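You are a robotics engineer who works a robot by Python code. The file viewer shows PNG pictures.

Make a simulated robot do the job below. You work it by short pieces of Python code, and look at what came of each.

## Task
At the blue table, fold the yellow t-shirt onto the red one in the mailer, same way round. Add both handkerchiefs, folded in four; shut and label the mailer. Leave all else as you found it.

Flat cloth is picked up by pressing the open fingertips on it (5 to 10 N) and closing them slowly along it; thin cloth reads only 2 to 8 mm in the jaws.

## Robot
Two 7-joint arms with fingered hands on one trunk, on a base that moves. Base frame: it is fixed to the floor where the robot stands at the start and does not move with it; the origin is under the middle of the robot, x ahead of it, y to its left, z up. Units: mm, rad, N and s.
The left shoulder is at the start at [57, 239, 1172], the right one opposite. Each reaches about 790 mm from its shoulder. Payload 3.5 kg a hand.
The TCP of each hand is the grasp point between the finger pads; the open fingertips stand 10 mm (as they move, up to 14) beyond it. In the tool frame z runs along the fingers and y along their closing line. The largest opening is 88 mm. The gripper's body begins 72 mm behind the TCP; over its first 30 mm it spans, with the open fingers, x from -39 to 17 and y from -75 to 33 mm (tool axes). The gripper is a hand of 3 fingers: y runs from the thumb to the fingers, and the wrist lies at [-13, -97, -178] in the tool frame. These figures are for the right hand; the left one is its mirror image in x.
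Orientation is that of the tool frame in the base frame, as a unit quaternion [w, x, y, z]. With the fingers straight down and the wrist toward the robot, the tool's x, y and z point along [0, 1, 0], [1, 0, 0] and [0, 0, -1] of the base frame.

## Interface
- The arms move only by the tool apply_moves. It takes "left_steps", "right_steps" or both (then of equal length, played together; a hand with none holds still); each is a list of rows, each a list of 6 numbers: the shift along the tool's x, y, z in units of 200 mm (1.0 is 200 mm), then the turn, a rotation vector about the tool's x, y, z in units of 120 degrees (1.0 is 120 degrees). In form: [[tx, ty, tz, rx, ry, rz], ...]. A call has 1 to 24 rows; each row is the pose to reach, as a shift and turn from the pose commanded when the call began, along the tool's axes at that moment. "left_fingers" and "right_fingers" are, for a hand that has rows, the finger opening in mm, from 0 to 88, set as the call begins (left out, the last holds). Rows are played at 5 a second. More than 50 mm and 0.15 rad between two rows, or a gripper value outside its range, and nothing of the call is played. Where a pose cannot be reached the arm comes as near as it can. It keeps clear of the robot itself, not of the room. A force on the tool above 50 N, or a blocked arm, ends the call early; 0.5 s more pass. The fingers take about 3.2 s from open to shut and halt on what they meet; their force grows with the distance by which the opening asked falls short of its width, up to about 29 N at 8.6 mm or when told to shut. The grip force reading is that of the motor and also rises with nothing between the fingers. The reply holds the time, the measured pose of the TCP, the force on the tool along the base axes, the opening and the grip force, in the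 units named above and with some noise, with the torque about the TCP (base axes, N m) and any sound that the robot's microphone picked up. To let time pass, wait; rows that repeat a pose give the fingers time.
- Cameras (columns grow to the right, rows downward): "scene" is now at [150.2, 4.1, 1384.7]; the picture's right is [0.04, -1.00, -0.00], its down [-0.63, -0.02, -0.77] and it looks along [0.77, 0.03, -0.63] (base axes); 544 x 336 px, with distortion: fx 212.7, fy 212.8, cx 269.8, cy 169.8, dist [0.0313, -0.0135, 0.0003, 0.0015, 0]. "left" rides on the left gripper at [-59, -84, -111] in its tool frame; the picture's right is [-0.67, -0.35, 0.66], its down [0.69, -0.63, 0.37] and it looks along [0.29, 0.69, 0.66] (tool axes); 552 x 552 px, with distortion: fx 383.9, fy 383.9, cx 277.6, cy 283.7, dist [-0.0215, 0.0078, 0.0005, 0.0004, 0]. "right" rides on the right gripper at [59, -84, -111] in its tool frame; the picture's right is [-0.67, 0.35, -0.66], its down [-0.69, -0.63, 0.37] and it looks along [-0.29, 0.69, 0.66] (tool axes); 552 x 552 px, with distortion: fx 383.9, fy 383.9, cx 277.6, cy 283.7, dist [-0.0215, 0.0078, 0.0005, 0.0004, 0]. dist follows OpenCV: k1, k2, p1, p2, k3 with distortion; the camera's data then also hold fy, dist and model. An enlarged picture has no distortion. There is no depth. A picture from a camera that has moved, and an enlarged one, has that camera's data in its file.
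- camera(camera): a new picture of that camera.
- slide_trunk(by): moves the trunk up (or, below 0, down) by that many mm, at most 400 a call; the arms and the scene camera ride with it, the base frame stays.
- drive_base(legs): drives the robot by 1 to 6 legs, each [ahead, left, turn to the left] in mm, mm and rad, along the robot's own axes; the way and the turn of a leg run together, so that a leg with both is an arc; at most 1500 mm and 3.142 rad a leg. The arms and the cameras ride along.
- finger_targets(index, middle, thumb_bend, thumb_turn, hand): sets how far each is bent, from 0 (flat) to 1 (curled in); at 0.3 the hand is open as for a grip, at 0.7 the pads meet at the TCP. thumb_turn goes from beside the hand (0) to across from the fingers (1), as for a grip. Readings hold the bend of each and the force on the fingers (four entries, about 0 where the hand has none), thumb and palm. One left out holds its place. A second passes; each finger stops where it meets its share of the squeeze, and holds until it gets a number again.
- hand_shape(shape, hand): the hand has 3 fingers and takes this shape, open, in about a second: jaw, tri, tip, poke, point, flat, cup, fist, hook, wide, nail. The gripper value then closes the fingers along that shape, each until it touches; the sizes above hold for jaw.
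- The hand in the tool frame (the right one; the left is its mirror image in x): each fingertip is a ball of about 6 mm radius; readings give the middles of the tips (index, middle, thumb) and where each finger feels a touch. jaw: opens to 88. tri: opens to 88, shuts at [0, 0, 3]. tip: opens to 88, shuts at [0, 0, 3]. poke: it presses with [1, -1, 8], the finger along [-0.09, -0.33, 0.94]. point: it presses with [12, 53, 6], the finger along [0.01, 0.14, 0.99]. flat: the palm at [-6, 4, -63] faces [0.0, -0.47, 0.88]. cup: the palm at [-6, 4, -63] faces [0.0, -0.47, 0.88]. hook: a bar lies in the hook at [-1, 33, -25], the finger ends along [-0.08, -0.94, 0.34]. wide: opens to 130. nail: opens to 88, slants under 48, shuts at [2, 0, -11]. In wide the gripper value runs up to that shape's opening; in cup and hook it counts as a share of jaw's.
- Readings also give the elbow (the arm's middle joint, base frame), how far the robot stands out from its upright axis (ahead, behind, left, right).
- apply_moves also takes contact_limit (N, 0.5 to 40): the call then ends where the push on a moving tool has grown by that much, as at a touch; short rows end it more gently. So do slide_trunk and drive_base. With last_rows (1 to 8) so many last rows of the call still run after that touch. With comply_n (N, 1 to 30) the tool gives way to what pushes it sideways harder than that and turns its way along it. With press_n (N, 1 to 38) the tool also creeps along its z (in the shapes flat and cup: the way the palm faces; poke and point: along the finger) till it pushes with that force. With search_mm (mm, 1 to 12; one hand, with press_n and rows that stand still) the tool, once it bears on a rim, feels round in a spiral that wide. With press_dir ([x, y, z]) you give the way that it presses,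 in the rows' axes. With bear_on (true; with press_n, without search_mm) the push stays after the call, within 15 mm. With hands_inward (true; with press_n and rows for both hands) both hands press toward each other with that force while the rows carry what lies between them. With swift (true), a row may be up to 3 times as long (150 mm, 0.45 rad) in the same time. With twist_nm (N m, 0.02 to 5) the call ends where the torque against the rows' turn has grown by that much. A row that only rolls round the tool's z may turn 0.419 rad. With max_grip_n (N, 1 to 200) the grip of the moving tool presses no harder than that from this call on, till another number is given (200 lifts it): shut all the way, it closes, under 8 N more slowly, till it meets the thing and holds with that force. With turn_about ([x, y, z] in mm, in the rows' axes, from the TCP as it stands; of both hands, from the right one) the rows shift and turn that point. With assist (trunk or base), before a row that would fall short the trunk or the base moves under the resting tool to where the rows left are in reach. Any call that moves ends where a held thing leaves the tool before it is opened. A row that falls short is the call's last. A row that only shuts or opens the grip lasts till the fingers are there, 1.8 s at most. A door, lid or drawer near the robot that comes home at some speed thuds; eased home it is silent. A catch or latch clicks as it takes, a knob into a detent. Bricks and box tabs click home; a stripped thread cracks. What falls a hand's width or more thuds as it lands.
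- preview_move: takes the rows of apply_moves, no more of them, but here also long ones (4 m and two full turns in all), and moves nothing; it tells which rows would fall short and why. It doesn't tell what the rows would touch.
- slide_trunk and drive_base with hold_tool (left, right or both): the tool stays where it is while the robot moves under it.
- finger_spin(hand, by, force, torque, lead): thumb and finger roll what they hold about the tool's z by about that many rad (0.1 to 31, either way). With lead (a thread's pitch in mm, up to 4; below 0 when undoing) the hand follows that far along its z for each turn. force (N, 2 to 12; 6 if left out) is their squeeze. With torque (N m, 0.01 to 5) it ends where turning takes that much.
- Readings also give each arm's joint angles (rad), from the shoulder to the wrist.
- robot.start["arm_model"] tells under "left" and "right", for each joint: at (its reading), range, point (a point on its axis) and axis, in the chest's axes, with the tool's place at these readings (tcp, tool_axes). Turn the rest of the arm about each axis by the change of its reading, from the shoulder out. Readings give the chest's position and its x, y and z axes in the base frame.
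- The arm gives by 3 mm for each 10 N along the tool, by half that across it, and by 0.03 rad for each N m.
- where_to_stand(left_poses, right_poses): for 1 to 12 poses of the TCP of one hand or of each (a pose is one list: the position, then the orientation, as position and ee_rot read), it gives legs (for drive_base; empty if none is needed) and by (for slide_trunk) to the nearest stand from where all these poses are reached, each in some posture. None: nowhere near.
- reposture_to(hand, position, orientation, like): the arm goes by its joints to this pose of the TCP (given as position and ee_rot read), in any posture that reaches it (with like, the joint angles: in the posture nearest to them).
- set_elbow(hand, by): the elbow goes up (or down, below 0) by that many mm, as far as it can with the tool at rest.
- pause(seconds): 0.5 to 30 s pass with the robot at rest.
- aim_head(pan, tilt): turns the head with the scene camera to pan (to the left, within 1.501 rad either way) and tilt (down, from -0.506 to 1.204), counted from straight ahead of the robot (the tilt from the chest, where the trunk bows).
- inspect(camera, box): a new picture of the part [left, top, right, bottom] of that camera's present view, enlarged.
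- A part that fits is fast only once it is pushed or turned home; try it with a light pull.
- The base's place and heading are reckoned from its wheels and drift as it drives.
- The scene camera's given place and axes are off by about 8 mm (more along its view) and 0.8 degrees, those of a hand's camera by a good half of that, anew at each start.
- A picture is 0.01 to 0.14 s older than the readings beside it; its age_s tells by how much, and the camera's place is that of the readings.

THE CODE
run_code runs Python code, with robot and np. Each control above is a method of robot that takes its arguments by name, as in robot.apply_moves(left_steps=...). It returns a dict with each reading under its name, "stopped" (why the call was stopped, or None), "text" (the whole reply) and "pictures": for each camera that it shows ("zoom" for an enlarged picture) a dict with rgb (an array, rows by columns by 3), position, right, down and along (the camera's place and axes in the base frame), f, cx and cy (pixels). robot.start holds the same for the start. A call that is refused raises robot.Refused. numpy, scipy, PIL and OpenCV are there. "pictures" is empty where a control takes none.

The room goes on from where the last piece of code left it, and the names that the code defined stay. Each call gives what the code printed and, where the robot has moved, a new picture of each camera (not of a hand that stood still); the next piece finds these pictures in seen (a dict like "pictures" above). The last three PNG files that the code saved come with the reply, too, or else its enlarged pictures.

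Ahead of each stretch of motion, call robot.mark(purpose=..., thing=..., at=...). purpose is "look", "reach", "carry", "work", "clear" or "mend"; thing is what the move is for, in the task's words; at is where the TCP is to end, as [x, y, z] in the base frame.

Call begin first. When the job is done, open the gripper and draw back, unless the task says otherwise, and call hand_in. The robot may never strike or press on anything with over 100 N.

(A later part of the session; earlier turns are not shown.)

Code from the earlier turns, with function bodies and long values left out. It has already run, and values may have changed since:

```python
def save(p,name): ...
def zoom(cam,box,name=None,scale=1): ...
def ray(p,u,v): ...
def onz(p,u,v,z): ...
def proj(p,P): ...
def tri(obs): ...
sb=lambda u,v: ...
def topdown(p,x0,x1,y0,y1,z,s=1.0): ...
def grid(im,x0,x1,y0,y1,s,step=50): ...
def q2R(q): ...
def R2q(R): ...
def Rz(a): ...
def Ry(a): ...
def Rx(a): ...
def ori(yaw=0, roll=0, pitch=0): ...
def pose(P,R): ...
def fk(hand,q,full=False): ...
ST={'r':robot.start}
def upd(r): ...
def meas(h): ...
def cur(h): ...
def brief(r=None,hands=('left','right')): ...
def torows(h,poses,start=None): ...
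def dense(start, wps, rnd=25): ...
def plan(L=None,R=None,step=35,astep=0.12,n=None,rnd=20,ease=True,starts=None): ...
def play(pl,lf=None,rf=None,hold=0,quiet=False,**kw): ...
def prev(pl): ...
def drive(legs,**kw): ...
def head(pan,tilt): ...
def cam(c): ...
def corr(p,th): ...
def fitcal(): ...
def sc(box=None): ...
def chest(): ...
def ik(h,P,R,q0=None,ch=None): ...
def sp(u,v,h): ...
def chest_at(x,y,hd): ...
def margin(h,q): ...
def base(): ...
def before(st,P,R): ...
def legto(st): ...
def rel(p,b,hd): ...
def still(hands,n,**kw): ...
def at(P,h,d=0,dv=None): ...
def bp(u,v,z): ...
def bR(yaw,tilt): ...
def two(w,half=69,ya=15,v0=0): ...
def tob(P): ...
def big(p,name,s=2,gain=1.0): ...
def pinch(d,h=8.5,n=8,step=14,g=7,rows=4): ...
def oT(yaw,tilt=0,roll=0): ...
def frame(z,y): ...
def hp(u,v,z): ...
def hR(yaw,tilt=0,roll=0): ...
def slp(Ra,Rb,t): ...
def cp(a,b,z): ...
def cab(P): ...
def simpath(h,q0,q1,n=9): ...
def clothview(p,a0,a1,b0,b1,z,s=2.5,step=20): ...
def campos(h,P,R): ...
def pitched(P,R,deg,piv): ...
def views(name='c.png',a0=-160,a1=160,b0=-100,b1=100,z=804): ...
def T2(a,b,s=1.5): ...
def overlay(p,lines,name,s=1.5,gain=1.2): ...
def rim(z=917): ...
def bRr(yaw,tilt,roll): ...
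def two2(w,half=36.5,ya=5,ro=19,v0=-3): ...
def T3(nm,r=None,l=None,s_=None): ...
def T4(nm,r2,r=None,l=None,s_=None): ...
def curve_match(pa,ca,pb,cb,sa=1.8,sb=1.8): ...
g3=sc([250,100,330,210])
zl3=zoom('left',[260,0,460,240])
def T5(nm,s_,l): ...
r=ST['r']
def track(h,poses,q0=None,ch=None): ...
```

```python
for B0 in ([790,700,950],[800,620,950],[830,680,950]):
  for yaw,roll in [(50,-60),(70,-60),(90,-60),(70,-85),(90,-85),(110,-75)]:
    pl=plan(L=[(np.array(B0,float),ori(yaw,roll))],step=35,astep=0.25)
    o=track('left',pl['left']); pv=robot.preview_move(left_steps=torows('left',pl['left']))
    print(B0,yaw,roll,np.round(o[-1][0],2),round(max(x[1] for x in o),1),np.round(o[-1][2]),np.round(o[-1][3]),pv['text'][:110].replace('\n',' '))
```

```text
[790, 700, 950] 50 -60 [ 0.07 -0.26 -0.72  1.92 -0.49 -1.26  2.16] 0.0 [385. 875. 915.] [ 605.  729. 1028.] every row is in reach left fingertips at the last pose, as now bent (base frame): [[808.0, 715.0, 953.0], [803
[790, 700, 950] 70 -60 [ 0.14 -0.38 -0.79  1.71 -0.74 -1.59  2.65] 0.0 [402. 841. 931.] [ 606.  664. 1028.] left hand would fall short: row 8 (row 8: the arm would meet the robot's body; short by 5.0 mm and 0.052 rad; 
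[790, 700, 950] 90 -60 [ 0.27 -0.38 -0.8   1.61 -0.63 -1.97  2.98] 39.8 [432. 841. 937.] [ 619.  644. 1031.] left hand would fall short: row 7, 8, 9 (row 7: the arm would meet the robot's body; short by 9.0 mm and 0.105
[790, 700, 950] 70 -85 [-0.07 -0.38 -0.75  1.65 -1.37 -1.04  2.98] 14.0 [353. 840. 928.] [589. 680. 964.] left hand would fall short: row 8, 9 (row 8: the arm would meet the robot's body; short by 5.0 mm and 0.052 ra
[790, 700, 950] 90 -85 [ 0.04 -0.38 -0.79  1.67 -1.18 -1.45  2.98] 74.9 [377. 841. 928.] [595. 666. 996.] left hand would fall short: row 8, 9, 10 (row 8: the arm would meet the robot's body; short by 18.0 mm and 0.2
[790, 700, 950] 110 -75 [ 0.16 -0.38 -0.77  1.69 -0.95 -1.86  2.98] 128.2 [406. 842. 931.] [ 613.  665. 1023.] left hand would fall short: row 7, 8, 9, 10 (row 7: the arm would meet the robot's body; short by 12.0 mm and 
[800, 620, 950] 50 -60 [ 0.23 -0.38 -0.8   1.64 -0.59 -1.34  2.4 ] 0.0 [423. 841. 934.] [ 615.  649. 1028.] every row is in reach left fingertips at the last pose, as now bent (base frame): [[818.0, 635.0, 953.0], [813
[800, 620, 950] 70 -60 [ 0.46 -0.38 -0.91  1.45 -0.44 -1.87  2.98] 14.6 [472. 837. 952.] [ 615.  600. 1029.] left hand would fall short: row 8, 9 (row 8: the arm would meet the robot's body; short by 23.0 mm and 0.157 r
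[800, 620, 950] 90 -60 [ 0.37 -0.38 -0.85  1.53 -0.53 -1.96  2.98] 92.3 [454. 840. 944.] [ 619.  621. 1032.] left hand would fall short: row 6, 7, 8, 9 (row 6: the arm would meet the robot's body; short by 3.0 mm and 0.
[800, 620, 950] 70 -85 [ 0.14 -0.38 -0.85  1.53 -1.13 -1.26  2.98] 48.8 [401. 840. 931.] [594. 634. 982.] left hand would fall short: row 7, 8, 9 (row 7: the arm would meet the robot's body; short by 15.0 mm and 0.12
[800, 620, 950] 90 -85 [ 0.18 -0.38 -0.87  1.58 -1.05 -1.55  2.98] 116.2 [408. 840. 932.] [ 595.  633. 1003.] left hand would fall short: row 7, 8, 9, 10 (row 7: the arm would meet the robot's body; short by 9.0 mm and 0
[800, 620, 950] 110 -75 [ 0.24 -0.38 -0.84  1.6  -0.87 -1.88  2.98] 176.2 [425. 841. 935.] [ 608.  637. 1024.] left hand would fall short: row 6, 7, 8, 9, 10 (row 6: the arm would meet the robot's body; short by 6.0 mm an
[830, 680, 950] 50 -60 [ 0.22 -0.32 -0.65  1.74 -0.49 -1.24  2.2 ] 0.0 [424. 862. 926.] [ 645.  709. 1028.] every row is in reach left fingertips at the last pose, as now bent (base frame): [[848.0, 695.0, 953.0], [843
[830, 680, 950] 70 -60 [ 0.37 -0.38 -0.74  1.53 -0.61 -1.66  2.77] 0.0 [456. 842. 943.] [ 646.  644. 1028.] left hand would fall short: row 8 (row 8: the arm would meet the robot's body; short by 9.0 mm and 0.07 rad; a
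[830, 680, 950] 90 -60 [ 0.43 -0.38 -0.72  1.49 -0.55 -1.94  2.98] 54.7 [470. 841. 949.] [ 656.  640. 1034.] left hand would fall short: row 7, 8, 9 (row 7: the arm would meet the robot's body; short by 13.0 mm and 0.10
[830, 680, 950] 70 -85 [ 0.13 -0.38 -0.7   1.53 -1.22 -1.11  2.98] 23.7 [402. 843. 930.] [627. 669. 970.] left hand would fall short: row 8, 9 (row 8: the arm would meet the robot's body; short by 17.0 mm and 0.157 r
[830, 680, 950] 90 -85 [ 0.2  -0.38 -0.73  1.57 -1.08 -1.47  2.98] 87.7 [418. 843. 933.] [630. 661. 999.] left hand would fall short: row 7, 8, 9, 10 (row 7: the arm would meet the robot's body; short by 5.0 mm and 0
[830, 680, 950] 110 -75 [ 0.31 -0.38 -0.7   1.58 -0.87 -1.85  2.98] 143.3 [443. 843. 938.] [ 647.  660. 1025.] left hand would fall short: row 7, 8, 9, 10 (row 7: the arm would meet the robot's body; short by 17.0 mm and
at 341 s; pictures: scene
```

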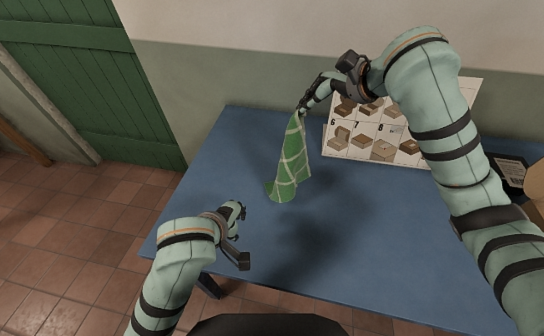

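```python
for A0 in ([830,650,1170],[800,600,1120],[780,620,1170]):
  for roll in (0,20):
    poses=plan(R=[(np.array(A0,float),ori(20,roll))])['right']+[(np.array(A0,float),ori(y,roll)) for y in range(35,381,15)]
    o=track('right',poses); n0=len(poses)-24
    print(A0,roll)
    for y,x in list(zip(range(35,381,15),o[n0:]))[::3]+[(380,o[-1])]: print('   ',y,np.round(x[0],2),round(x[1],1),np.round(x[2]),np.round(x[3]))
```

```text
[830, 650, 1170] 0
    35 [ 1.21  0.78 -0.41  1.96  1.94 -2.22  1.36] 0.0 [ 692.  377. 1160.] [ 758.  584. 1348.]
    80 [ 1.18  0.62 -0.21  1.69  2.31 -2.33  0.59] 0.0 [ 698.  410. 1134.] [ 826.  552. 1348.]
    125 [ 1.42  0.75 -0.64  1.33  2.84 -2.32 -0.2 ] 4.3 [ 709.  407. 1209.] [ 894.  578. 1346.]
    170 [ 1.56  0.78 -1.01  1.43  2.84 -2.25 -0.94] 99.9 [ 710.  415. 1241.] [ 870.  643. 1313.]
    215 [ 1.97  0.81 -1.65  1.52  2.84 -2.18 -1.9 ] 114.5 [ 692.  441. 1341.] [ 840.  684. 1305.]
    260 [ 2.28  0.65 -1.98  1.48  2.84 -2.22 -2.72] 36.6 [ 662.  501. 1408.] [ 818.  731. 1334.]
    305 [ 2.    0.8  -1.46  1.72  2.55 -2.56 -2.98] 0.0 [ 688.  445. 1353.] [ 764.  722. 1348.]
    350 [ 1.69  0.83 -1.05  2.2   2.48 -2.84 -2.98] 96.1 [ 704.  414. 1282.] [ 653.  693. 1323.]
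    380 [ 1.71  0.78 -1.06  2.49  2.44 -2.84 -2.98] 191.8 [ 708.  430. 1283.] [ 566.  679. 1296.]
[830, 650, 1170] 20
    35 [ 1.09  0.75 -0.24  1.87  2.02 -2.06  1.29] 0.0 [ 680.  369. 1127.] [ 792.  535. 1333.]
    80 [ 1.23  0.63 -0.28  1.42  2.57 -2.37  0.68] 0.0 [ 704.  414. 1150.] [ 885.  542. 1333.]
    125 [ 1.43  0.66 -0.71  1.25  2.84 -2.37 -0.  ] 71.1 [ 716.  435. 1200.] [ 907.  616. 1314.]
    170 [ 1.72  0.75 -1.32  1.42  2.84 -2.25 -0.87] 138.7 [ 712.  439. 1275.] [ 862.  684. 1290.]
    215 [ 2.17  0.67 -1.92  1.51  2.84 -2.19 -1.81] 94.4 [ 678.  491. 1382.] [ 822.  726. 1300.]
    260 [ 2.34  0.62 -1.96  1.59  2.73 -2.23 -2.41] 0.0 [ 651.  514. 1421.] [ 775.  758. 1333.]
    305 [ 2.07  0.95 -1.55  2.    2.13 -2.13 -2.97] 0.0 [ 666.  407. 1373.] [ 715.  688. 1333.]
    350 [ 1.42  0.82 -0.71  2.3   2.32 -2.84 -2.98] 92.7 [ 703.  390. 1214.] [ 646.  646. 1330.]
    380 [ 1.47  0.76 -0.67  2.49  2.45 -2.84 -2.98] 199.3 [ 710.  410. 1221.] [ 579.  642. 1330.]
[800, 600, 1120] 0
    35 [ 0.96  0.89 -0.3   2.17  1.9  -2.14  1.29] 0.0 [ 649.  325. 1117.] [ 728.  534. 1298.]
    80 [ 0.94  0.74 -0.15  1.89  2.32 -2.26  0.52] 0.0 [ 659.  356. 1092.] [ 796.  502. 1298.]
    125 [ 1.17  0.84 -0.49  1.57  2.84 -2.37 -0.16] 0.0 [ 682.  358. 1157.] [ 866.  528. 1298.]
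    170 [ 1.52  0.98 -1.17  1.64  2.84 -2.11 -1.09] 77.4 [ 688.  360. 1244.] [ 850.  596. 1270.]
    215 [ 2.    0.91 -1.81  1.69  2.84 -2.08 -1.98] 78.3 [ 680.  410. 1348.] [ 826.  644. 1269.]
    260 [ 2.26  0.75 -2.03  1.66  2.84 -2.18 -2.65] 0.0 [ 663.  471. 1404.] [ 804.  698. 1298.]
    305 [ 1.94  0.97 -1.53  2.    2.4  -2.39 -2.98] 0.0 [ 677.  394. 1341.] [ 734.  672. 1298.]
    350 [ 1.54  0.94 -1.04  2.39  2.42 -2.84 -2.98] 83.4 [ 693.  372. 1250.] [ 635.  651. 1282.]
    380 [ 1.67  0.78 -1.15  2.49  2.41 -2.84 -2.98] 181.8 [ 710.  425. 1268.] [ 576.  679. 1269.]
[800, 600, 1120] 20
    35 [ 0.83  0.84 -0.13  2.04  2.02 -2.    1.2 ] 0.0 [ 632.  322. 1085.] [ 762.  485. 1283.]
    80 [ 1.01  0.75 -0.23  1.63  2.59 -2.31  0.61] 0.0 [ 668.  360. 1108.] [ 855.  492. 1283.]
    125 [ 1.31  0.87 -0.82  1.5   2.84 -2.21 -0.16] 58.2 [ 692.  368. 1187.] [ 881.  569. 1267.]
    170 [ 1.73  0.91 -1.5   1.63  2.84 -2.11 -0.99] 107.2 [ 697.  395. 1285.] [ 843.  640. 1249.]
    215 [ 2.18  0.74 -2.03  1.68  2.84 -2.09 -1.83] 56.1 [ 675.  468. 1385.] [ 808.  691. 1263.]
    260 [ 2.25  0.78 -1.94  1.89  2.58 -2.15 -2.29] 0.0 [ 661.  462. 1404.] [ 745.  708. 1283.]
    305 [ 1.98  1.1  -1.6   2.26  2.   -2.07 -2.89] 0.0 [ 655.  361. 1353.] [ 685.  638. 1283.]
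    350 [ 1.24  0.92 -0.67  2.49  2.28 -2.84 -2.98] 90.9 [ 681.  349. 1180.] [ 622.  608. 1288.]
    380 [ 1.42  0.79 -0.72  2.49  2.48 -2.84 -2.98] 200.4 [ 706.  399. 1211.] [ 590.  641. 1313.]
[780, 620, 1170] 0
    35 [ 1.15  0.93 -0.35  2.17  2.08 -2.22  1.48] 0.0 [ 670.  334. 1167.] [ 708.  554. 1348.]
    80 [ 1.08  0.74 -0.16  1.92  2.44 -2.34  0.72] 0.0 [ 679.  370. 1124.] [ 776.  522. 1348.]
    125 [ 1.34  0.95 -0.65  1.64  2.84 -2.13 -0.23] 11.7 [ 684.  350. 1209.] [ 840.  550. 1343.]
    170 [ 1.57  0.97 -1.1   1.73  2.84 -2.06 -0.98] 100.1 [ 689.  365. 1259.] [ 820.  616. 1308.]
    215 [ 2.1   0.94 -1.81  1.79  2.84 -2.01 -1.95] 108.7 [ 666.  409. 1374.] [ 794.  656. 1302.]
    260 [ 2.43  0.75 -2.11  1.75  2.84 -2.05 -2.74] 31.8 [ 630.  477. 1443.] [ 771.  702. 1334.]
    305 [ 2.13  0.94 -1.58  1.98  2.57 -2.39 -2.98] 0.0 [ 660.  413. 1387.] [ 714.  692. 1348.]
    350 [ 1.67  0.94 -0.98  2.35  2.59 -2.84 -2.98] 70.2 [ 692.  383. 1286.] [ 625.  659. 1329.]
    380 [ 1.74  0.79 -0.98  2.49  2.6  -2.84 -2.98] 167.0 [ 705.  427. 1293.] [ 560.  673. 1318.]
[780, 620, 1170] 20
    35 [ 0.99  0.88 -0.17  2.07  2.14 -2.05  1.38] 0.0 [ 654.  326. 1126.] [ 742.  505. 1333.]
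    80 [ 1.11  0.75 -0.23  1.68  2.67 -2.33  0.78] 0.0 [ 683.  370. 1135.] [ 835.  512. 1333.]
    125 [ 1.36  0.86 -0.77  1.59  2.84 -2.16 -0.03] 75.0 [ 696.  375. 1201.] [ 853.  590. 1309.]
    170 [ 1.79  0.92 -1.46  1.72  2.84 -2.05 -0.91] 134.2 [ 692.  396. 1304.] [ 813.  656. 1284.]
    215 [ 2.31  0.77 -2.04  1.78  2.84 -2.03 -1.83] 87.8 [ 653.  467. 1416.] [ 776.  698. 1298.]
    260 [ 2.49  0.72 -2.06  1.86  2.72 -2.06 -2.42] 0.0 [ 618.  492. 1456.] [ 725.  728. 1333.]
    305 [ 2.28  1.07 -1.73  2.23  2.15 -1.97 -2.94] 0.0 [ 627.  385. 1414.] [ 665.  658. 1333.]
    350 [ 1.36  0.92 -0.6   2.45  2.44 -2.84 -2.98] 68.8 [ 688.  358. 1211.] [ 617.  608. 1332.]
    380 [ 1.48  0.79 -0.57  2.49  2.64 -2.84 -2.98] 175.9 [ 707.  402. 1230.] [ 575.  626. 1352.]
at 341 s; pictures: none, as the robot has not moved
```

```python
for B0 in ([830,720,945],[820,660,945]):
  for yaw,roll in [(5,20),(5,35),(5,50),(-20,35),(-20,50),(25,35)]:
    pl=plan(L=[(np.array(B0,float),ori(yaw,roll))],step=35,astep=0.2)
    o=track('left',pl['left']); pv=robot.preview_move(left_steps=torows('left',pl['left']))
    print(B0,yaw,roll,np.round(o[-1][0],2),round(max(x[1] for x in o),1),np.round(o[-1][2]),np.round(o[-1][3]),pv['text'][:90].replace('\n',' '))
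for A0 in ([860,790,1170],[860,730,1170]):
  for yaw,roll in [(-30,40),(-50,45)]:
    pl=plan(R=[(np.array(A0,float),ori(yaw,roll))],step=35,astep=0.25)
    o=track('right',pl['right']); pv=robot.preview_move(right_steps=torows('right',pl['right']))
    print(A0,yaw,roll,np.round(o[-1][0],2),round(max(x[1] for x in o),1),np.round(o[-1][2]),np.round(o[-1][3]),pv['text'][:90].replace('\n',' '))
```

```text
[830, 720, 945] 5 20 [ 0.8  -0.33 -0.5   1.41  0.27 -2.29  1.33] 0.0 [555. 849. 996.] [ 738.  663. 1116.] every row is in reach left fingertips at the last pose, as now bent (base frame): [[853.0,
[830, 720, 945] 5 35 [ 0.89 -0.38 -0.55  1.19  0.2  -2.37  1.33] 0.0 [ 563.  830. 1016.] [ 741.  620. 1098.] every row is in reach left fingertips at the last pose, as now bent (base frame): [[853.0,
[830, 720, 945] 5 50 [ 1.04 -0.38 -0.68  0.93  0.35 -2.5   1.46] 0.0 [ 581.  819. 1044.] [ 745.  584. 1069.] every row is in reach left fingertips at the last pose, as now bent (base frame): [[853.0,
[830, 720, 945] -20 35 [ 0.82 -0.14 -0.75  1.53  0.38 -2.17  0.99] 0.0 [571. 895. 989.] [ 708.  667. 1098.] every row is in reach left fingertips at the last pose, as now bent (base frame): [[851.0,
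[830, 720, 945] -20 50 [ 0.86 -0.17 -0.88  1.41  0.27 -2.23  0.99] 0.0 [574. 883. 996.] [ 695.  633. 1069.] every row is in reach left fingertips at the last pose, as now bent (base frame): [[851.0,
[830, 720, 945] 25 35 [ 1.16 -0.38 -0.54  0.83  0.69 -2.71  2.01] 0.0 [ 597.  815. 1069.] [ 781.  596. 1098.] every row is in reach left fingertips at the last pose, as now bent (base frame): [[852.0,
[820, 660, 945] 5 20 [ 0.95 -0.38 -0.6   1.2   0.41 -2.32  1.55] 0.0 [ 570.  825. 1026.] [ 728.  603. 1116.] every row is in reach left fingertips at the last pose, as now bent (base frame): [[843.0,
[820, 660, 945] 5 35 [ 1.17 -0.38 -0.78  0.92  0.68 -2.46  1.71] 0.0 [ 593.  810. 1069.] [ 731.  560. 1098.] every row is in reach left fingertips at the last pose, as now bent (base frame): [[843.0,
[820, 660, 945] 5 50 [ 1.64 -0.38 -1.57  0.61  1.6  -2.3   1.85] 7.3 [ 608.  778. 1152.] [ 731.  531. 1072.] left hand would fall short: row 7, 8 (row 7: the arm would meet the robot's body; short by
[820, 660, 945] -20 35 [ 0.9  -0.29 -0.78  1.33  0.33 -2.15  1.06] 0.0 [ 570.  849. 1009.] [ 698.  607. 1098.] every row is in reach left fingertips at the last pose, as now bent (base frame): [[841.0,
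[820, 660, 945] -20 50 [ 0.95 -0.34 -0.89  1.17  0.24 -2.2   1.06] 0.0 [ 570.  832. 1021.] [ 685.  573. 1069.] every row is in reach left fingertips at the last pose, as now bent (base frame): [[841.0,
[820, 660, 945] 25 35 [ 1.7  -0.38 -1.56  0.47  1.84 -2.27  2.12] 7.5 [ 608.  774. 1167.] [ 766.  543. 1100.] left hand would fall short: row 7, 8 (row 7: the arm would meet the robot's body; short by
[860, 790, 1170] -30 40 [ 1.25  0.32 -0.59  1.91  1.33 -2.49  2.86] 0.0 [ 706.  510. 1116.] [ 714.  731. 1298.] every row is in reach right fingertips at the last pose, as now bent (base frame): [[865.0
[860, 790, 1170] -50 45 [ 1.1  -0.12 -0.4   1.84  0.86 -2.84  2.94] 0.0 [ 649.  615. 1054.] [ 695.  778. 1287.] every row is in reach right fingertips at the last pose, as now bent (base frame): [[865.0
[860, 730, 1170] -30 40 [ 1.2   0.53 -0.56  2.05  1.44 -2.43  2.84] 0.0 [ 703.  444. 1122.] [ 714.  671. 1298.] every row is in reach right fingertips at the last pose, as now bent (base frame): [[865.0
[860, 730, 1170] -50 45 [ 0.99 -0.11 -0.28  2.01  0.8  -2.84  2.74] 0.0 [ 639.  600. 1031.] [ 695.  718. 1287.] every row is in reach right fingertips at the last pose, as now bent (base frame): [[866.0
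at 341 s; pictures: scene
```

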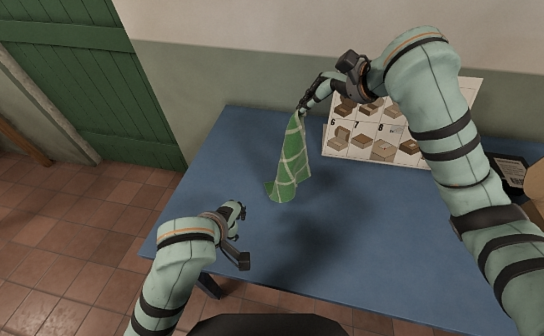

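```python
RB=ori(-25,55)
Bexp=np.array([828,738,950.])
PLs=Bexp-RB[:,2]*62
RAh=ori(-35,45); PAh=np.array([870,780,1175.])
Pr,Rr=cur('right')
pl=plan(L=[(np.array([735,745,955.]),slp(cur('left')[1],RB,0.55)),(PLs,RB)],R=[((Pr+PAh)/2+np.array([0,0,10.]),slp(Rr,RAh,0.55)),(PAh,RAh)],step=22,astep=0.08)
pv=prev(pl)
pl2={'left':pl['left']+[(Bexp+RB[:,2]*12,RB)],'right':pl['right']+[pl['right'][-1]]}
pv2=prev(pl2)
o=track('left',pl2['left']); o2=track('right',pl2['right'])
def segd(p,a,b):
    t=np.clip((p-a)@(b-a)/((b-a)@(b-a)),0,1); return np.linalg.norm(p-a-t*(b-a))
print([round(segd(a[3],b[2],b[3])) for a,b in zip(o,o2)], o[-1][2:],o2[-1][2:])
if 'every row' in pv['text'] and 'every row' in pv2['text']:
    robot.mark(purpose='reach',thing='green handkerchief',at=[float(x) for x in Bexp])
    r=play(pl,lf=42)
```

```text
preview: every row is in reach
left fingertips at the last pose, as now bent (base frame): [[827.0, 682.0, 980.0], [830.0, 690.0, 991.0], [785.0, 704.0, 984.0]]
right fingertips at the last pose, as now bent (base frame): [[875.0, 784.0, 1175.0], [868.0, 777.0, 1166.0], [868.0, 783.0, 1172.0]]
preview: every row is in reach
left fingertips at the last pose, as now bent (base frame): [[853.0, 737.0, 938.0], [856.0, 745.0, 949.0], [811.0, 759.0, 942.0]]
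right fingertips at the last pose, as now bent (base frame): [[875.0, 784.0, 1175.0], [868.0, 777.0, 1166.0], [868.0, 783.0, 1172.0]]
[377, 349, 322, 295, 270, 246, 224, 202, 181, 160, 140, 121, 103, 88, 82, 138] (array([579.75, 921.12, 989.43]), array([ 685.85,  662.43, 1055.46])) (array([ 701.4 ,  509.09, 1103.05]), array([ 713.41,  725.33, 1291.79]))
t 344.4 stopped: None base [347.6, 732.6, 0.084]
  left [806.6, 692.0, 986.2] F [-0.7, -1.3, -2.9] gap 40.9 grip 0.0 elbow [632.0, 892.0, 1066.0] ff [0.1, 0.0, 0.0, 0.0, 0.0, 0.0]
  right [869.9, 780.4, 1174.7] F [2.1, 1.5, 1.3] gap 0.0 grip 8.7 elbow [704.0, 505.0, 1111.0] ff [0.0, 0.0, 0.0, 0.0, 0.1, 0.0]
  > left joints allow a turn about the tool's z of: [0.175, -0.524]
  > right joints allow a turn about the tool's z of: [0.0, -6.109]
at 344 s; pictures: scene, right, left
```

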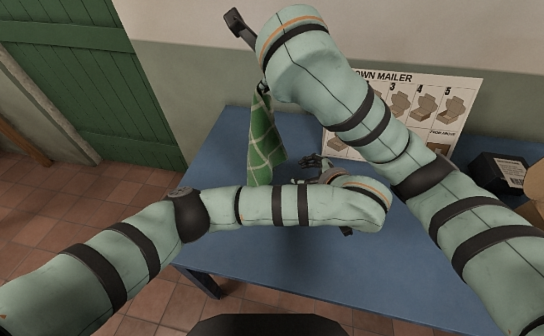

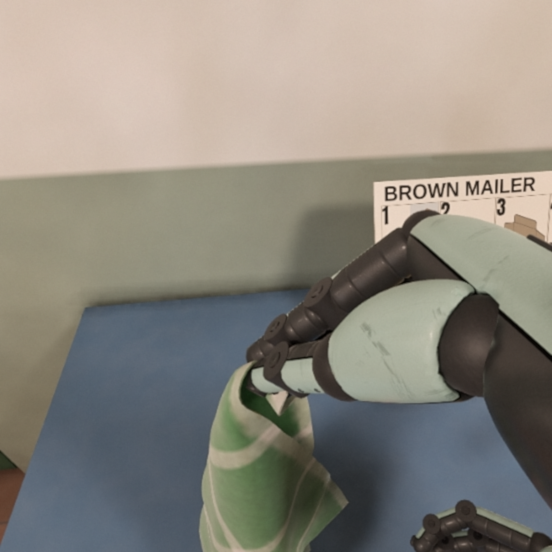

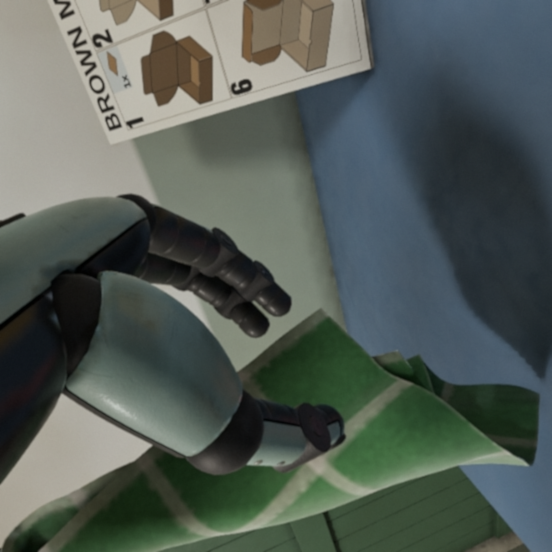

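```python
zl=zoom('left',[220,270,460,510]); zr=zoom('right',[250,420,382,552]); g4=sc([235,115,335,190])
big(zl,'a.png',1.5,1.6); big(zr,'b.png',1.5,1.3); big(g4,'c.png',1.5,1.4)
```

```text
at 347 s; pictures: a.png, b.png, c.png
```

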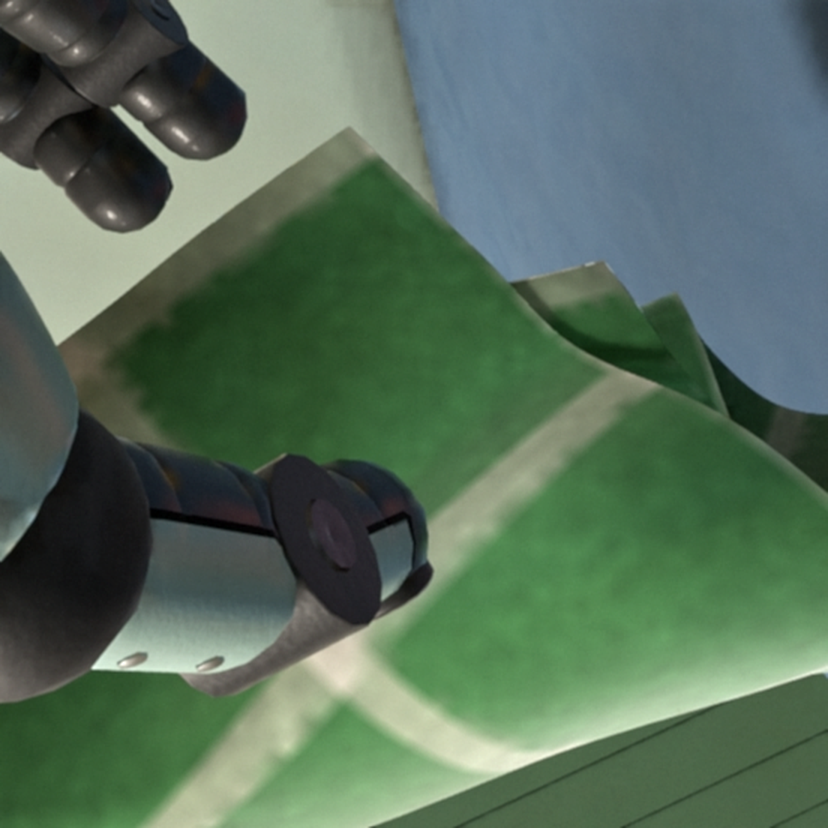

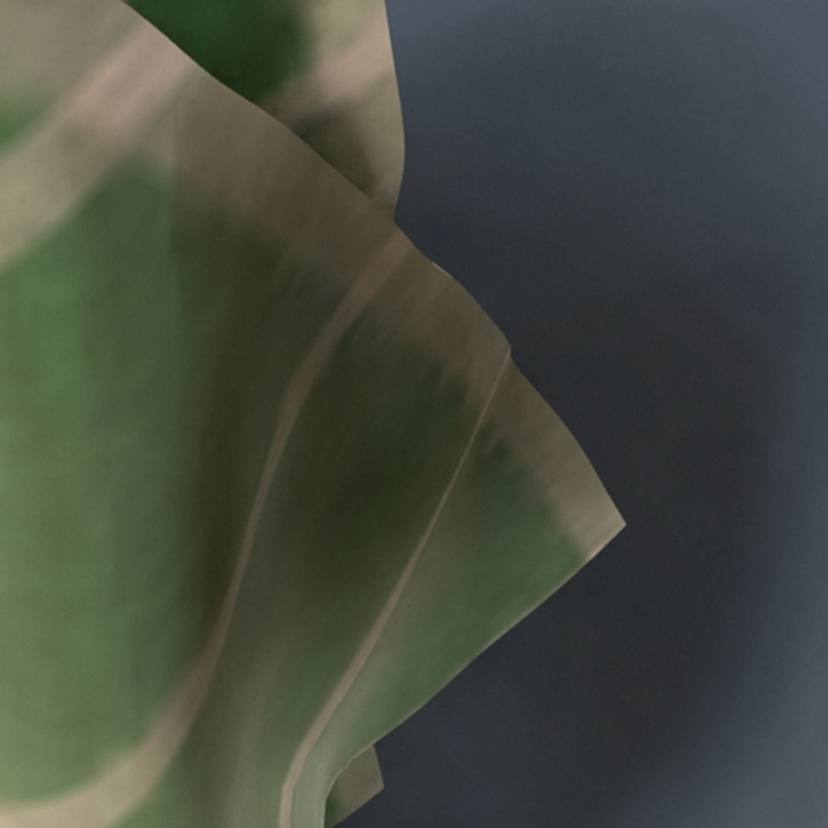

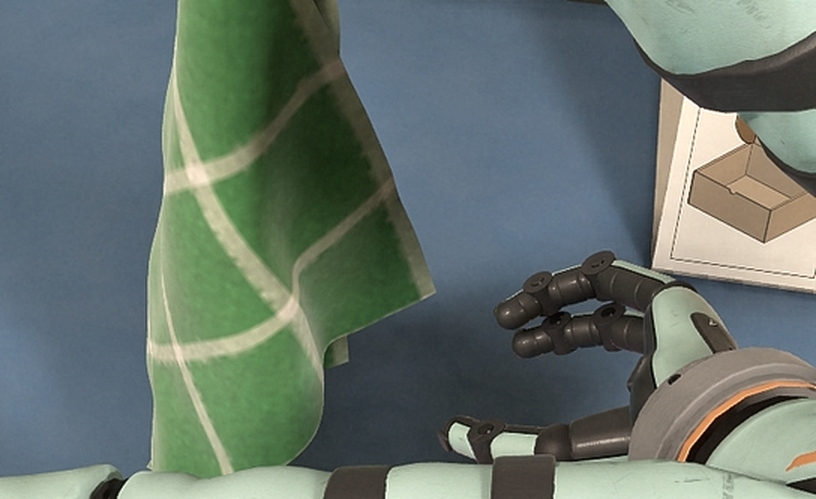

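```python
def T6(nm,l=None,r=None,s_=None):
    obs=[]
    if l: obs.append((zl,l[0]/1.5,l[1]/1.5))
    if r: obs.append((zr,r[0]/1.5,r[1]/1.5))
    if s_: obs.append((g4,s_[0]/1.5,s_[1]/1.5))
    o=tri(obs); print(nm,np.round(o[0],1),o[1]); return o[0]
B_=T6('B',(350,127),(626,524),(436,292)); T6('B lr',(350,127),(626,524))
E1=T6('stripe on AB',(65,340),(510,350),(393,180))
X1=T6('cross',(335,665),None,(290,310))
E2=T6('stripe on BC',(635,378),None,(323,380))
curve_match(zl,[(440,215),(510,285)],zr,[(626,524),(560,590),(480,660),(400,725),(340,775)],1.5,1.5)
print(meas('left'))
```

```text
B [877.6 712.8 951.1] [0.6, 3.8, 3.3]
B lr [877.2 714.2 950.1] [2.2, 2.2]
stripe on AB [ 882.   733.3 1009.5] [0.9, 3.5, 2.9]
cross [829.9 768.7 988.7] [1.7, 1.7]
stripe on BC [846.9 756.7 925.6] [2.1, 2.1]
(440, 215) [871.  731.  941.5] [0.1, 0.1]
(510, 285) [866.8 746.4 933.9] [0.2, 0.2]
(array([806.6, 692. , 986.2]), array([[ 0.24,  0.91,  0.35],
       [ 0.52, -0.42,  0.74],
       [ 0.82,  0.  , -0.57]]))
at 347 s; pictures: none, as the robot has not moved
```

```python
RB=ori(-15,55); Pp=np.array([874,730,958.])
PB=Pp-RB@np.array([-2,0,3.])
pl=plan(L=[(PB-RB[:,2]*36,RB),(PB,RB)],step=16,rnd=8)
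pv=prev(pl)
o=track('left',pl['left']); C,A=chest(); pts=fk('right',ST['r']['right_joint angles'],True)[2]; el=C+A@pts[3]; wr=C+A@pts[5]
d=[round(segd(a[3],el,wr)) for a in o]; print(d)
ptsL=fk('left',ST['r']['left_joint angles'],True)[2]; print('now',segd(C+A@ptsL[5],el,wr))
if 'every row' in pv['text'] and min(d)>=80:
    robot.mark(purpose='reach',thing='green handkerchief',at=[float(x) for x in PB])
    r=play(pl)
    zl=zoom('left',[180,240,420,480]); zr=zoom('right',[250,420,382,552]); g4=sc([235,115,335,190])
    big(zl,'a.png',1.3,1.6); big(zr,'b.png',1.3,1.3); big(g4,'c.png',1.5,1.4)
```

```text
preview: left hand would fall short: row 1, 2, 3, 4, 5, 6, 7, 8 (row 1: the arm would meet the other arm; short by 6.0 mm and 0.017 rad; another posture of the arm reaches the last pose; with assist the robot looks for a place from which the rows are in reach)
left fingertips at the last pose, as now bent (base frame): [[899.0, 722.0, 956.0], [902.0, 730.0, 967.0], [848.0, 738.0, 961.0]]
[83, 75, 71, 72, 79, 92, 104, 109]
now 88.8955441116369
at 347 s; pictures: scene
```

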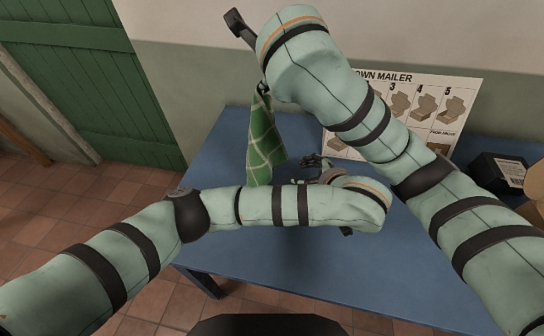

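```python
for yaw,roll,tilt in [(-25,55,0),(-30,60,0),(-25,70,0),(-15,55,20),(-20,50,15),(-25,45,10),(-35,55,0)]:
    RB=Rz(yaw)@Ry(-tilt)@ori(0,roll); PB=Pp-RB@np.array([-2,0,3.])
    pl=plan(L=[(PB-RB[:,2]*32,RB),(PB,RB)],step=16,rnd=8)
    pv=robot.preview_move(left_steps=torows('left',pl['left']))
    o=track('left',pl['left']); print(yaw,roll,tilt,[round(segd(a[3],el,wr)) for a in o],round(np.degrees(np.arccos(RB[:,1]@np.array([.96,.232,-.16])))),pv['text'][:100].replace('\n',' '))
```

```text
-25 55 0 [86, 84, 85, 89, 101, 114, 120] 39 left hand would fall short: row 2, 3, 4, 5 (row 2: the arm would meet the other arm; short by 17.0 m
-30 60 0 [89, 92, 96, 103, 115, 126, 131] 44 every row is in reach left fingertips at the last pose, as now bent (base frame): [[896.0, 716.0, 95
-25 70 0 [89, 93, 99, 108, 119, 130, 135] 39 left hand would fall short: row 1, 2, 3, 4, 5, 6 (row 1: the arm would meet the other arm; short by 
-15 55 20 [91, 96, 102, 111, 122, 134, 139] 41 every row is in reach left fingertips at the last pose, as now bent (base frame): [[899.0, 722.0, 96
-20 50 15 [90, 94, 100, 108, 120, 131, 137] 41 every row is in reach left fingertips at the last pose, as now bent (base frame): [[898.0, 720.0, 96
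-25 45 10 [89, 92, 97, 105, 117, 129, 134] 43 every row is in reach left fingertips at the last pose, as now bent (base frame): [[897.0, 717.0, 96
-35 55 0 [90, 94, 100, 108, 119, 130, 135] 49 every row is in reach left fingertips at the last pose, as now bent (base frame): [[895.0, 714.0, 95
at 347 s; pictures: scene
```

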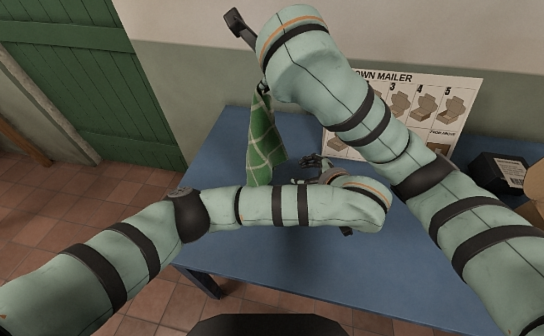

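```python
Pp=np.array([874,733,959.])
RB=Rz(-14)@Ry(-19)@ori(0,55); PB=Pp-RB@np.array([-2,0,3.])
pl=plan(L=[(PB-RB[:,2]*34,RB),(PB,RB)],step=16,rnd=8)
pv=prev(pl)
if 'every row' in pv['text']:
    robot.mark(purpose='reach',thing='green handkerchief',at=[float(x) for x in PB])
    r=play(pl)
    zl=zoom('left',[180,240,420,480]); zr=zoom('right',[250,420,382,552]); g4=sc([235,115,335,190])
    big(zl,'a.png',1.3,1.6); big(zr,'b.png',1.3,1.3); big(g4,'c.png',1.5,1.4)
```

```text
preview: left hand would fall short: row 2, 3, 4 (row 2: the arm would meet the other arm; short by 13.0 mm and 0.087 rad; another posture of the arm reaches the last pose; with assist the robot looks for a place from which the rows are in reach)
left fingertips at the last pose, as now bent (base frame): [[899.0, 726.0, 966.0], [897.0, 735.0, 976.0], [848.0, 740.0, 953.0]]
at 347 s; pictures: scene
```

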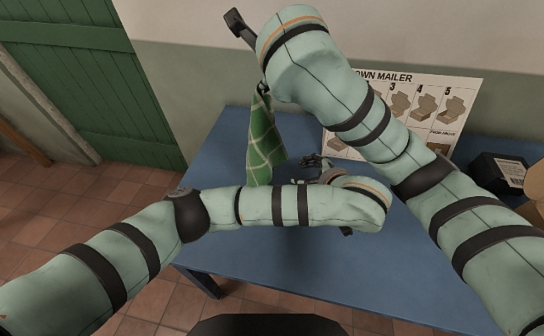

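```python
RB=Rz(-17)@Ry(-19)@ori(0,55); PB=Pp-RB@np.array([-2,0,3.])
P0,R0_=cur('left')
pl=plan(L=[(np.array([822,700,968.]),slp(R0_,RB,0.5)),(PB-RB[:,2]*32,RB),(PB,RB)],step=16,rnd=8)
pv=prev(pl)
if 'every row' in pv['text']:
    robot.mark(purpose='reach',thing='green handkerchief',at=[float(x) for x in PB])
    r=play(pl)
    zl=zoom('left',[180,240,420,480]); zr=zoom('right',[250,420,382,552]); g4=sc([235,115,335,190])
    big(zl,'a.png',1.3,1.6); big(zr,'b.png',1.3,1.3); big(g4,'c.png',1.5,1.4)
```

```text
preview: every row is in reach
left fingertips at the last pose, as now bent (base frame): [[898.0, 724.0, 966.0], [897.0, 734.0, 976.0], [849.0, 742.0, 953.0]]
t 348.6 stopped: None base [347.6, 732.6, 0.084]
  left [872.3, 732.2, 962.4] F [1.1, -3.4, -2.9] gap 40.9 grip 0.1 elbow [651.0, 915.0, 1089.0] ff [0.0, 0.0, 0.0, 0.0, 0.0, 0.0]
  > left joints allow a turn about the tool's z of: [2.094, -0.698]
at 349 s; pictures: scene, left, a.png, b.png, c.png
```

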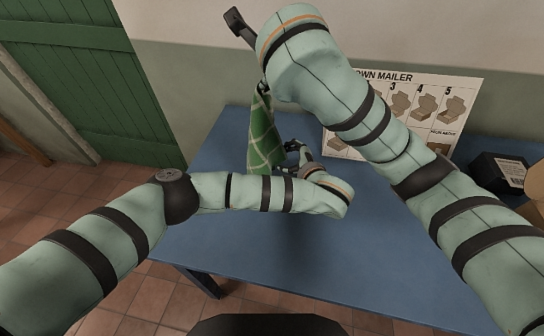

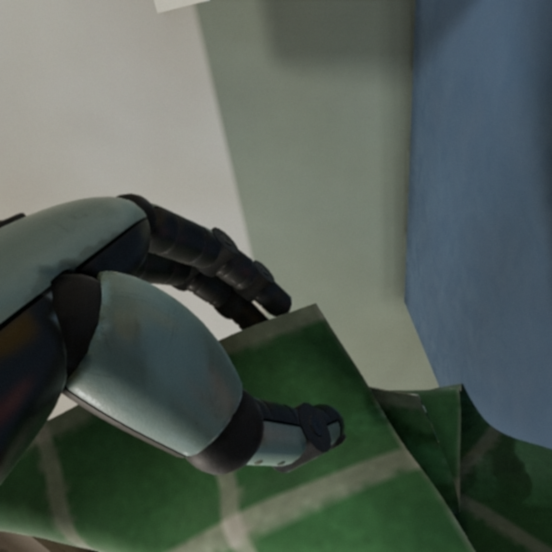

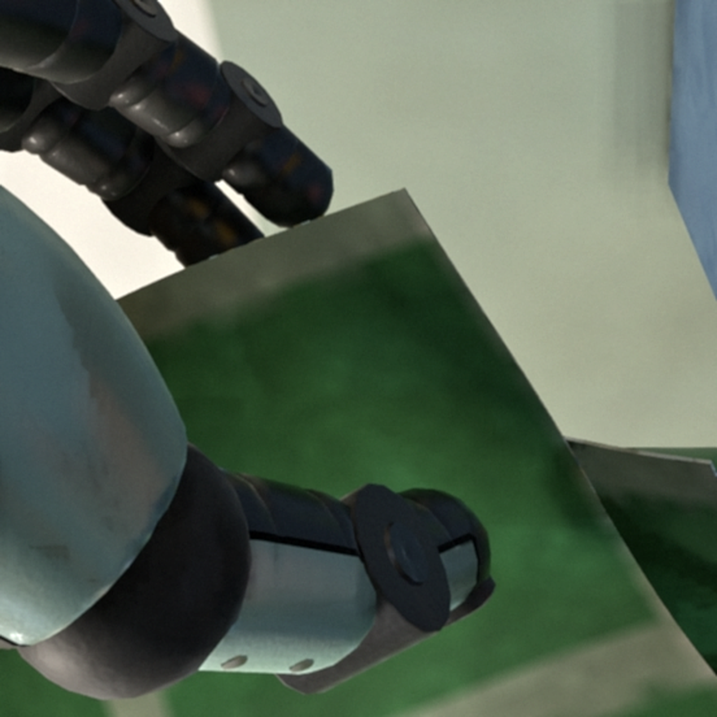

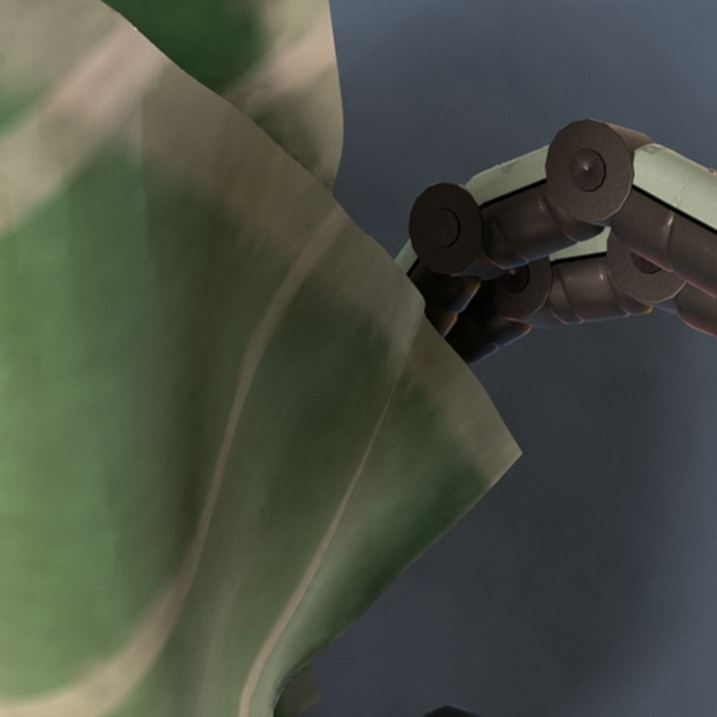

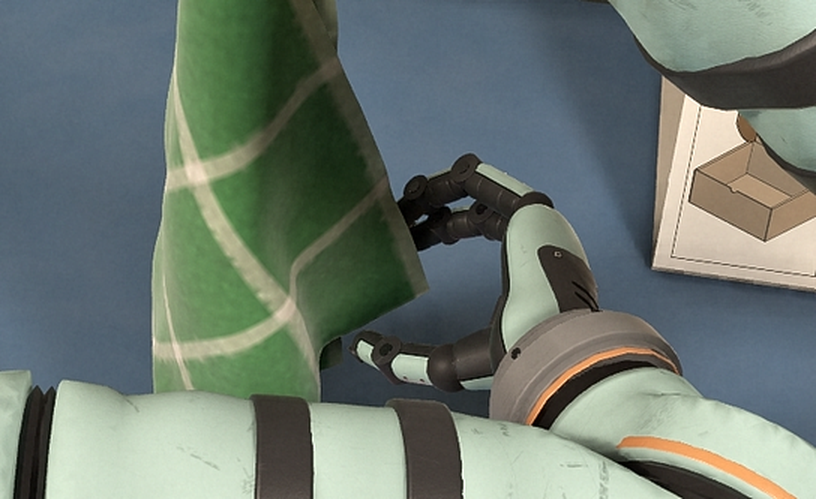

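```python
r=still(('left',),2,max_grip_n=8.5,left_fingers=0)
print(r['left_fingertips'],r['left_bend'])
zl=zoom('left',[180,240,420,480]); g4=sc([235,115,335,190])
big(zl,'a.png',1.3,1.6); big(g4,'c.png',1.5,1.4)
```

```text
t 351.2 stopped: None base [347.6, 732.6, 0.084]
  left [872.2, 732.1, 962.7] F [1.0, -3.4, -2.7] gap 0.0 grip 8.8 elbow [651.0, 915.0, 1089.0] ff [0.0, 0.0, 0.0, 0.1, 0.0, 0.0]
  > left joints allow a turn about the tool's z of: [2.094, -0.698]
[[-7.2, -1.2, 3.3], [7.8, -1.0, 3.7], [-0.2, -9.2, 4.2]] [0.71, 0.71, 0.7, 1.0]
at 351 s; pictures: scene, left, a.png, c.png
```

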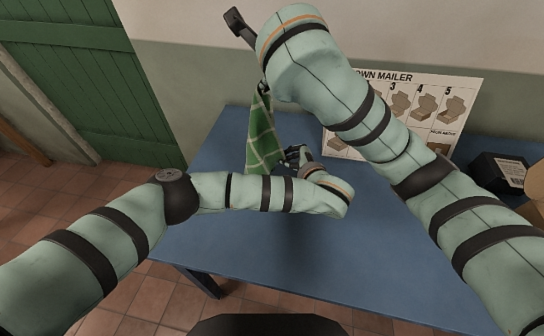

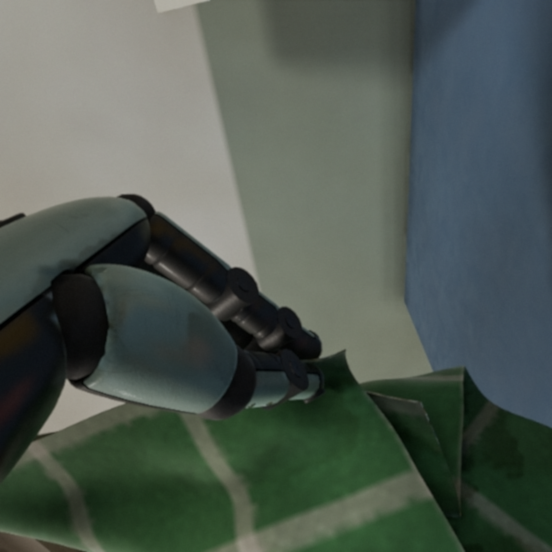

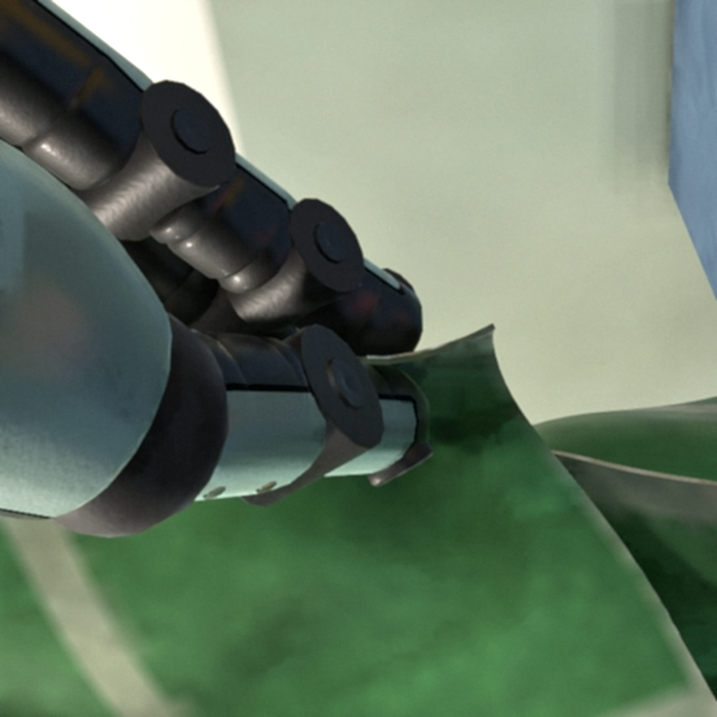

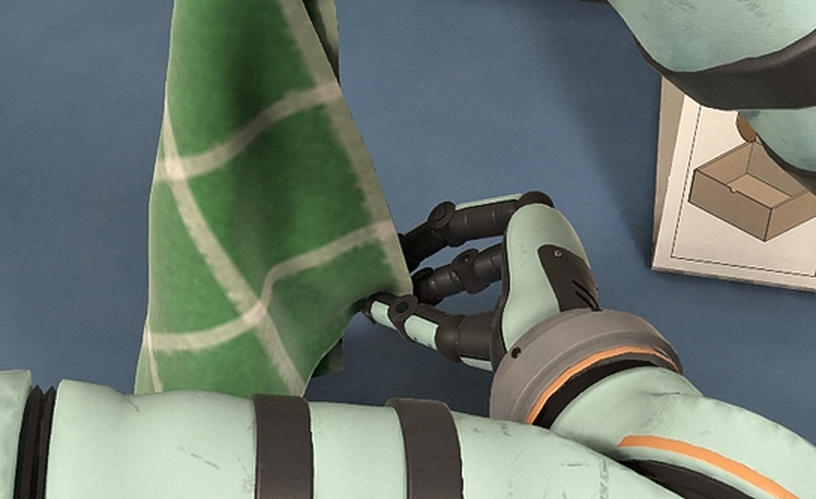

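```python
WL=[(np.array([800,725,985.]),Rz(-45)@Ry(-10)@ori(0,35)),(np.array([730,715,1035.]),ori(-75,10)),(np.array([700,722,1090.]),ori(-97,-5))]
WR=[(np.array([888,762,1165.]),ori(0,35)),(np.array([905,720,1130.]),ori(48,15)),(np.array([908,697,1090.]),ori(83,0))]
pl=plan(L=WL,R=WR,step=22,astep=0.10)
print(len(pl['left']),[round(np.linalg.norm(a[0]-b[0])) for a,b in zip(pl['left'],pl['right'])])
pv=prev(pl)
for h in pl:
    o=track(h,pl[h]); print(h,np.round(o[-1][0],2),round(max(x[1] for x in o),1),np.round(o[-1][2]),np.round(o[-1][3]))
```

```text
24 [215, 211, 208, 205, 204, 203, 203, 201, 197, 194, 192, 191, 191, 192, 194, 197, 198, 197, 197, 198, 200, 204, 207, 209]
preview: every row is in reach
left fingertips at the last pose, as now bent (base frame): [[693.0, 723.0, 1087.0], [707.0, 723.0, 1085.0], [700.0, 732.0, 1086.0]]
right fingertips at the last pose, as now bent (base frame): [[904.0, 701.0, 1086.0], [916.0, 697.0, 1087.0], [908.0, 695.0, 1087.0]]
left [ 1.47  0.7  -1.02  1.88  2.25 -1.4   0.1 ] 0.0 [ 661. 1085. 1208.] [ 740.  815. 1266.]
right [ 1.19  0.42 -0.26  1.3   1.94 -2.13  0.12] 0.0 [ 705.  470. 1112.] [ 909.  599. 1268.]
at 353 s; pictures: scene
```

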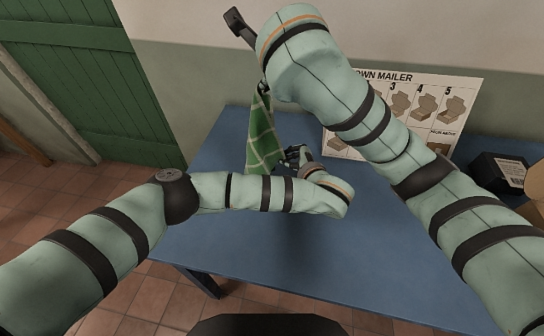

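```python
robot.mark(purpose='work',thing='green handkerchief',at=[908.,697.,1090.])
r=play(pl)
print(r['left_fingertips'],r['right_fingertips'])
big(sc([190,70,350,260]),'a.png',2,1.3)
```

```text
t 357.8 stopped: None base [347.6, 732.6, 0.084]
  left [699.9, 722.7, 1089.8] F [0.2, -1.0, -1.5] gap 0.0 grip 8.9 elbow [658.0, 1088.0, 1225.0] ff [0.1, 0.0, 0.0, 0.0, 0.1, 0.1]
  right [907.6, 697.4, 1089.3] F [0.8, -0.4, 1.6] gap 0.0 grip 8.6 elbow [705.0, 462.0, 1117.0] ff [0.1, 0.0, 0.0, 0.1, 0.0, 0.0]
  > left joints allow a turn about the tool's z of: [0.873, -2.793]
  > right joints allow a turn about the tool's z of: [2.793, -1.047]
[[-5.1, -0.6, 3.0], [8.1, 0.0, 4.9], [1.5, -9.1, 4.4]] [[3.8, 2.8, 4.5], [-8.9, -0.2, 2.9], [-1.1, -1.0, 3.0]]
at 358 s; pictures: scene, right, left, a.png
```

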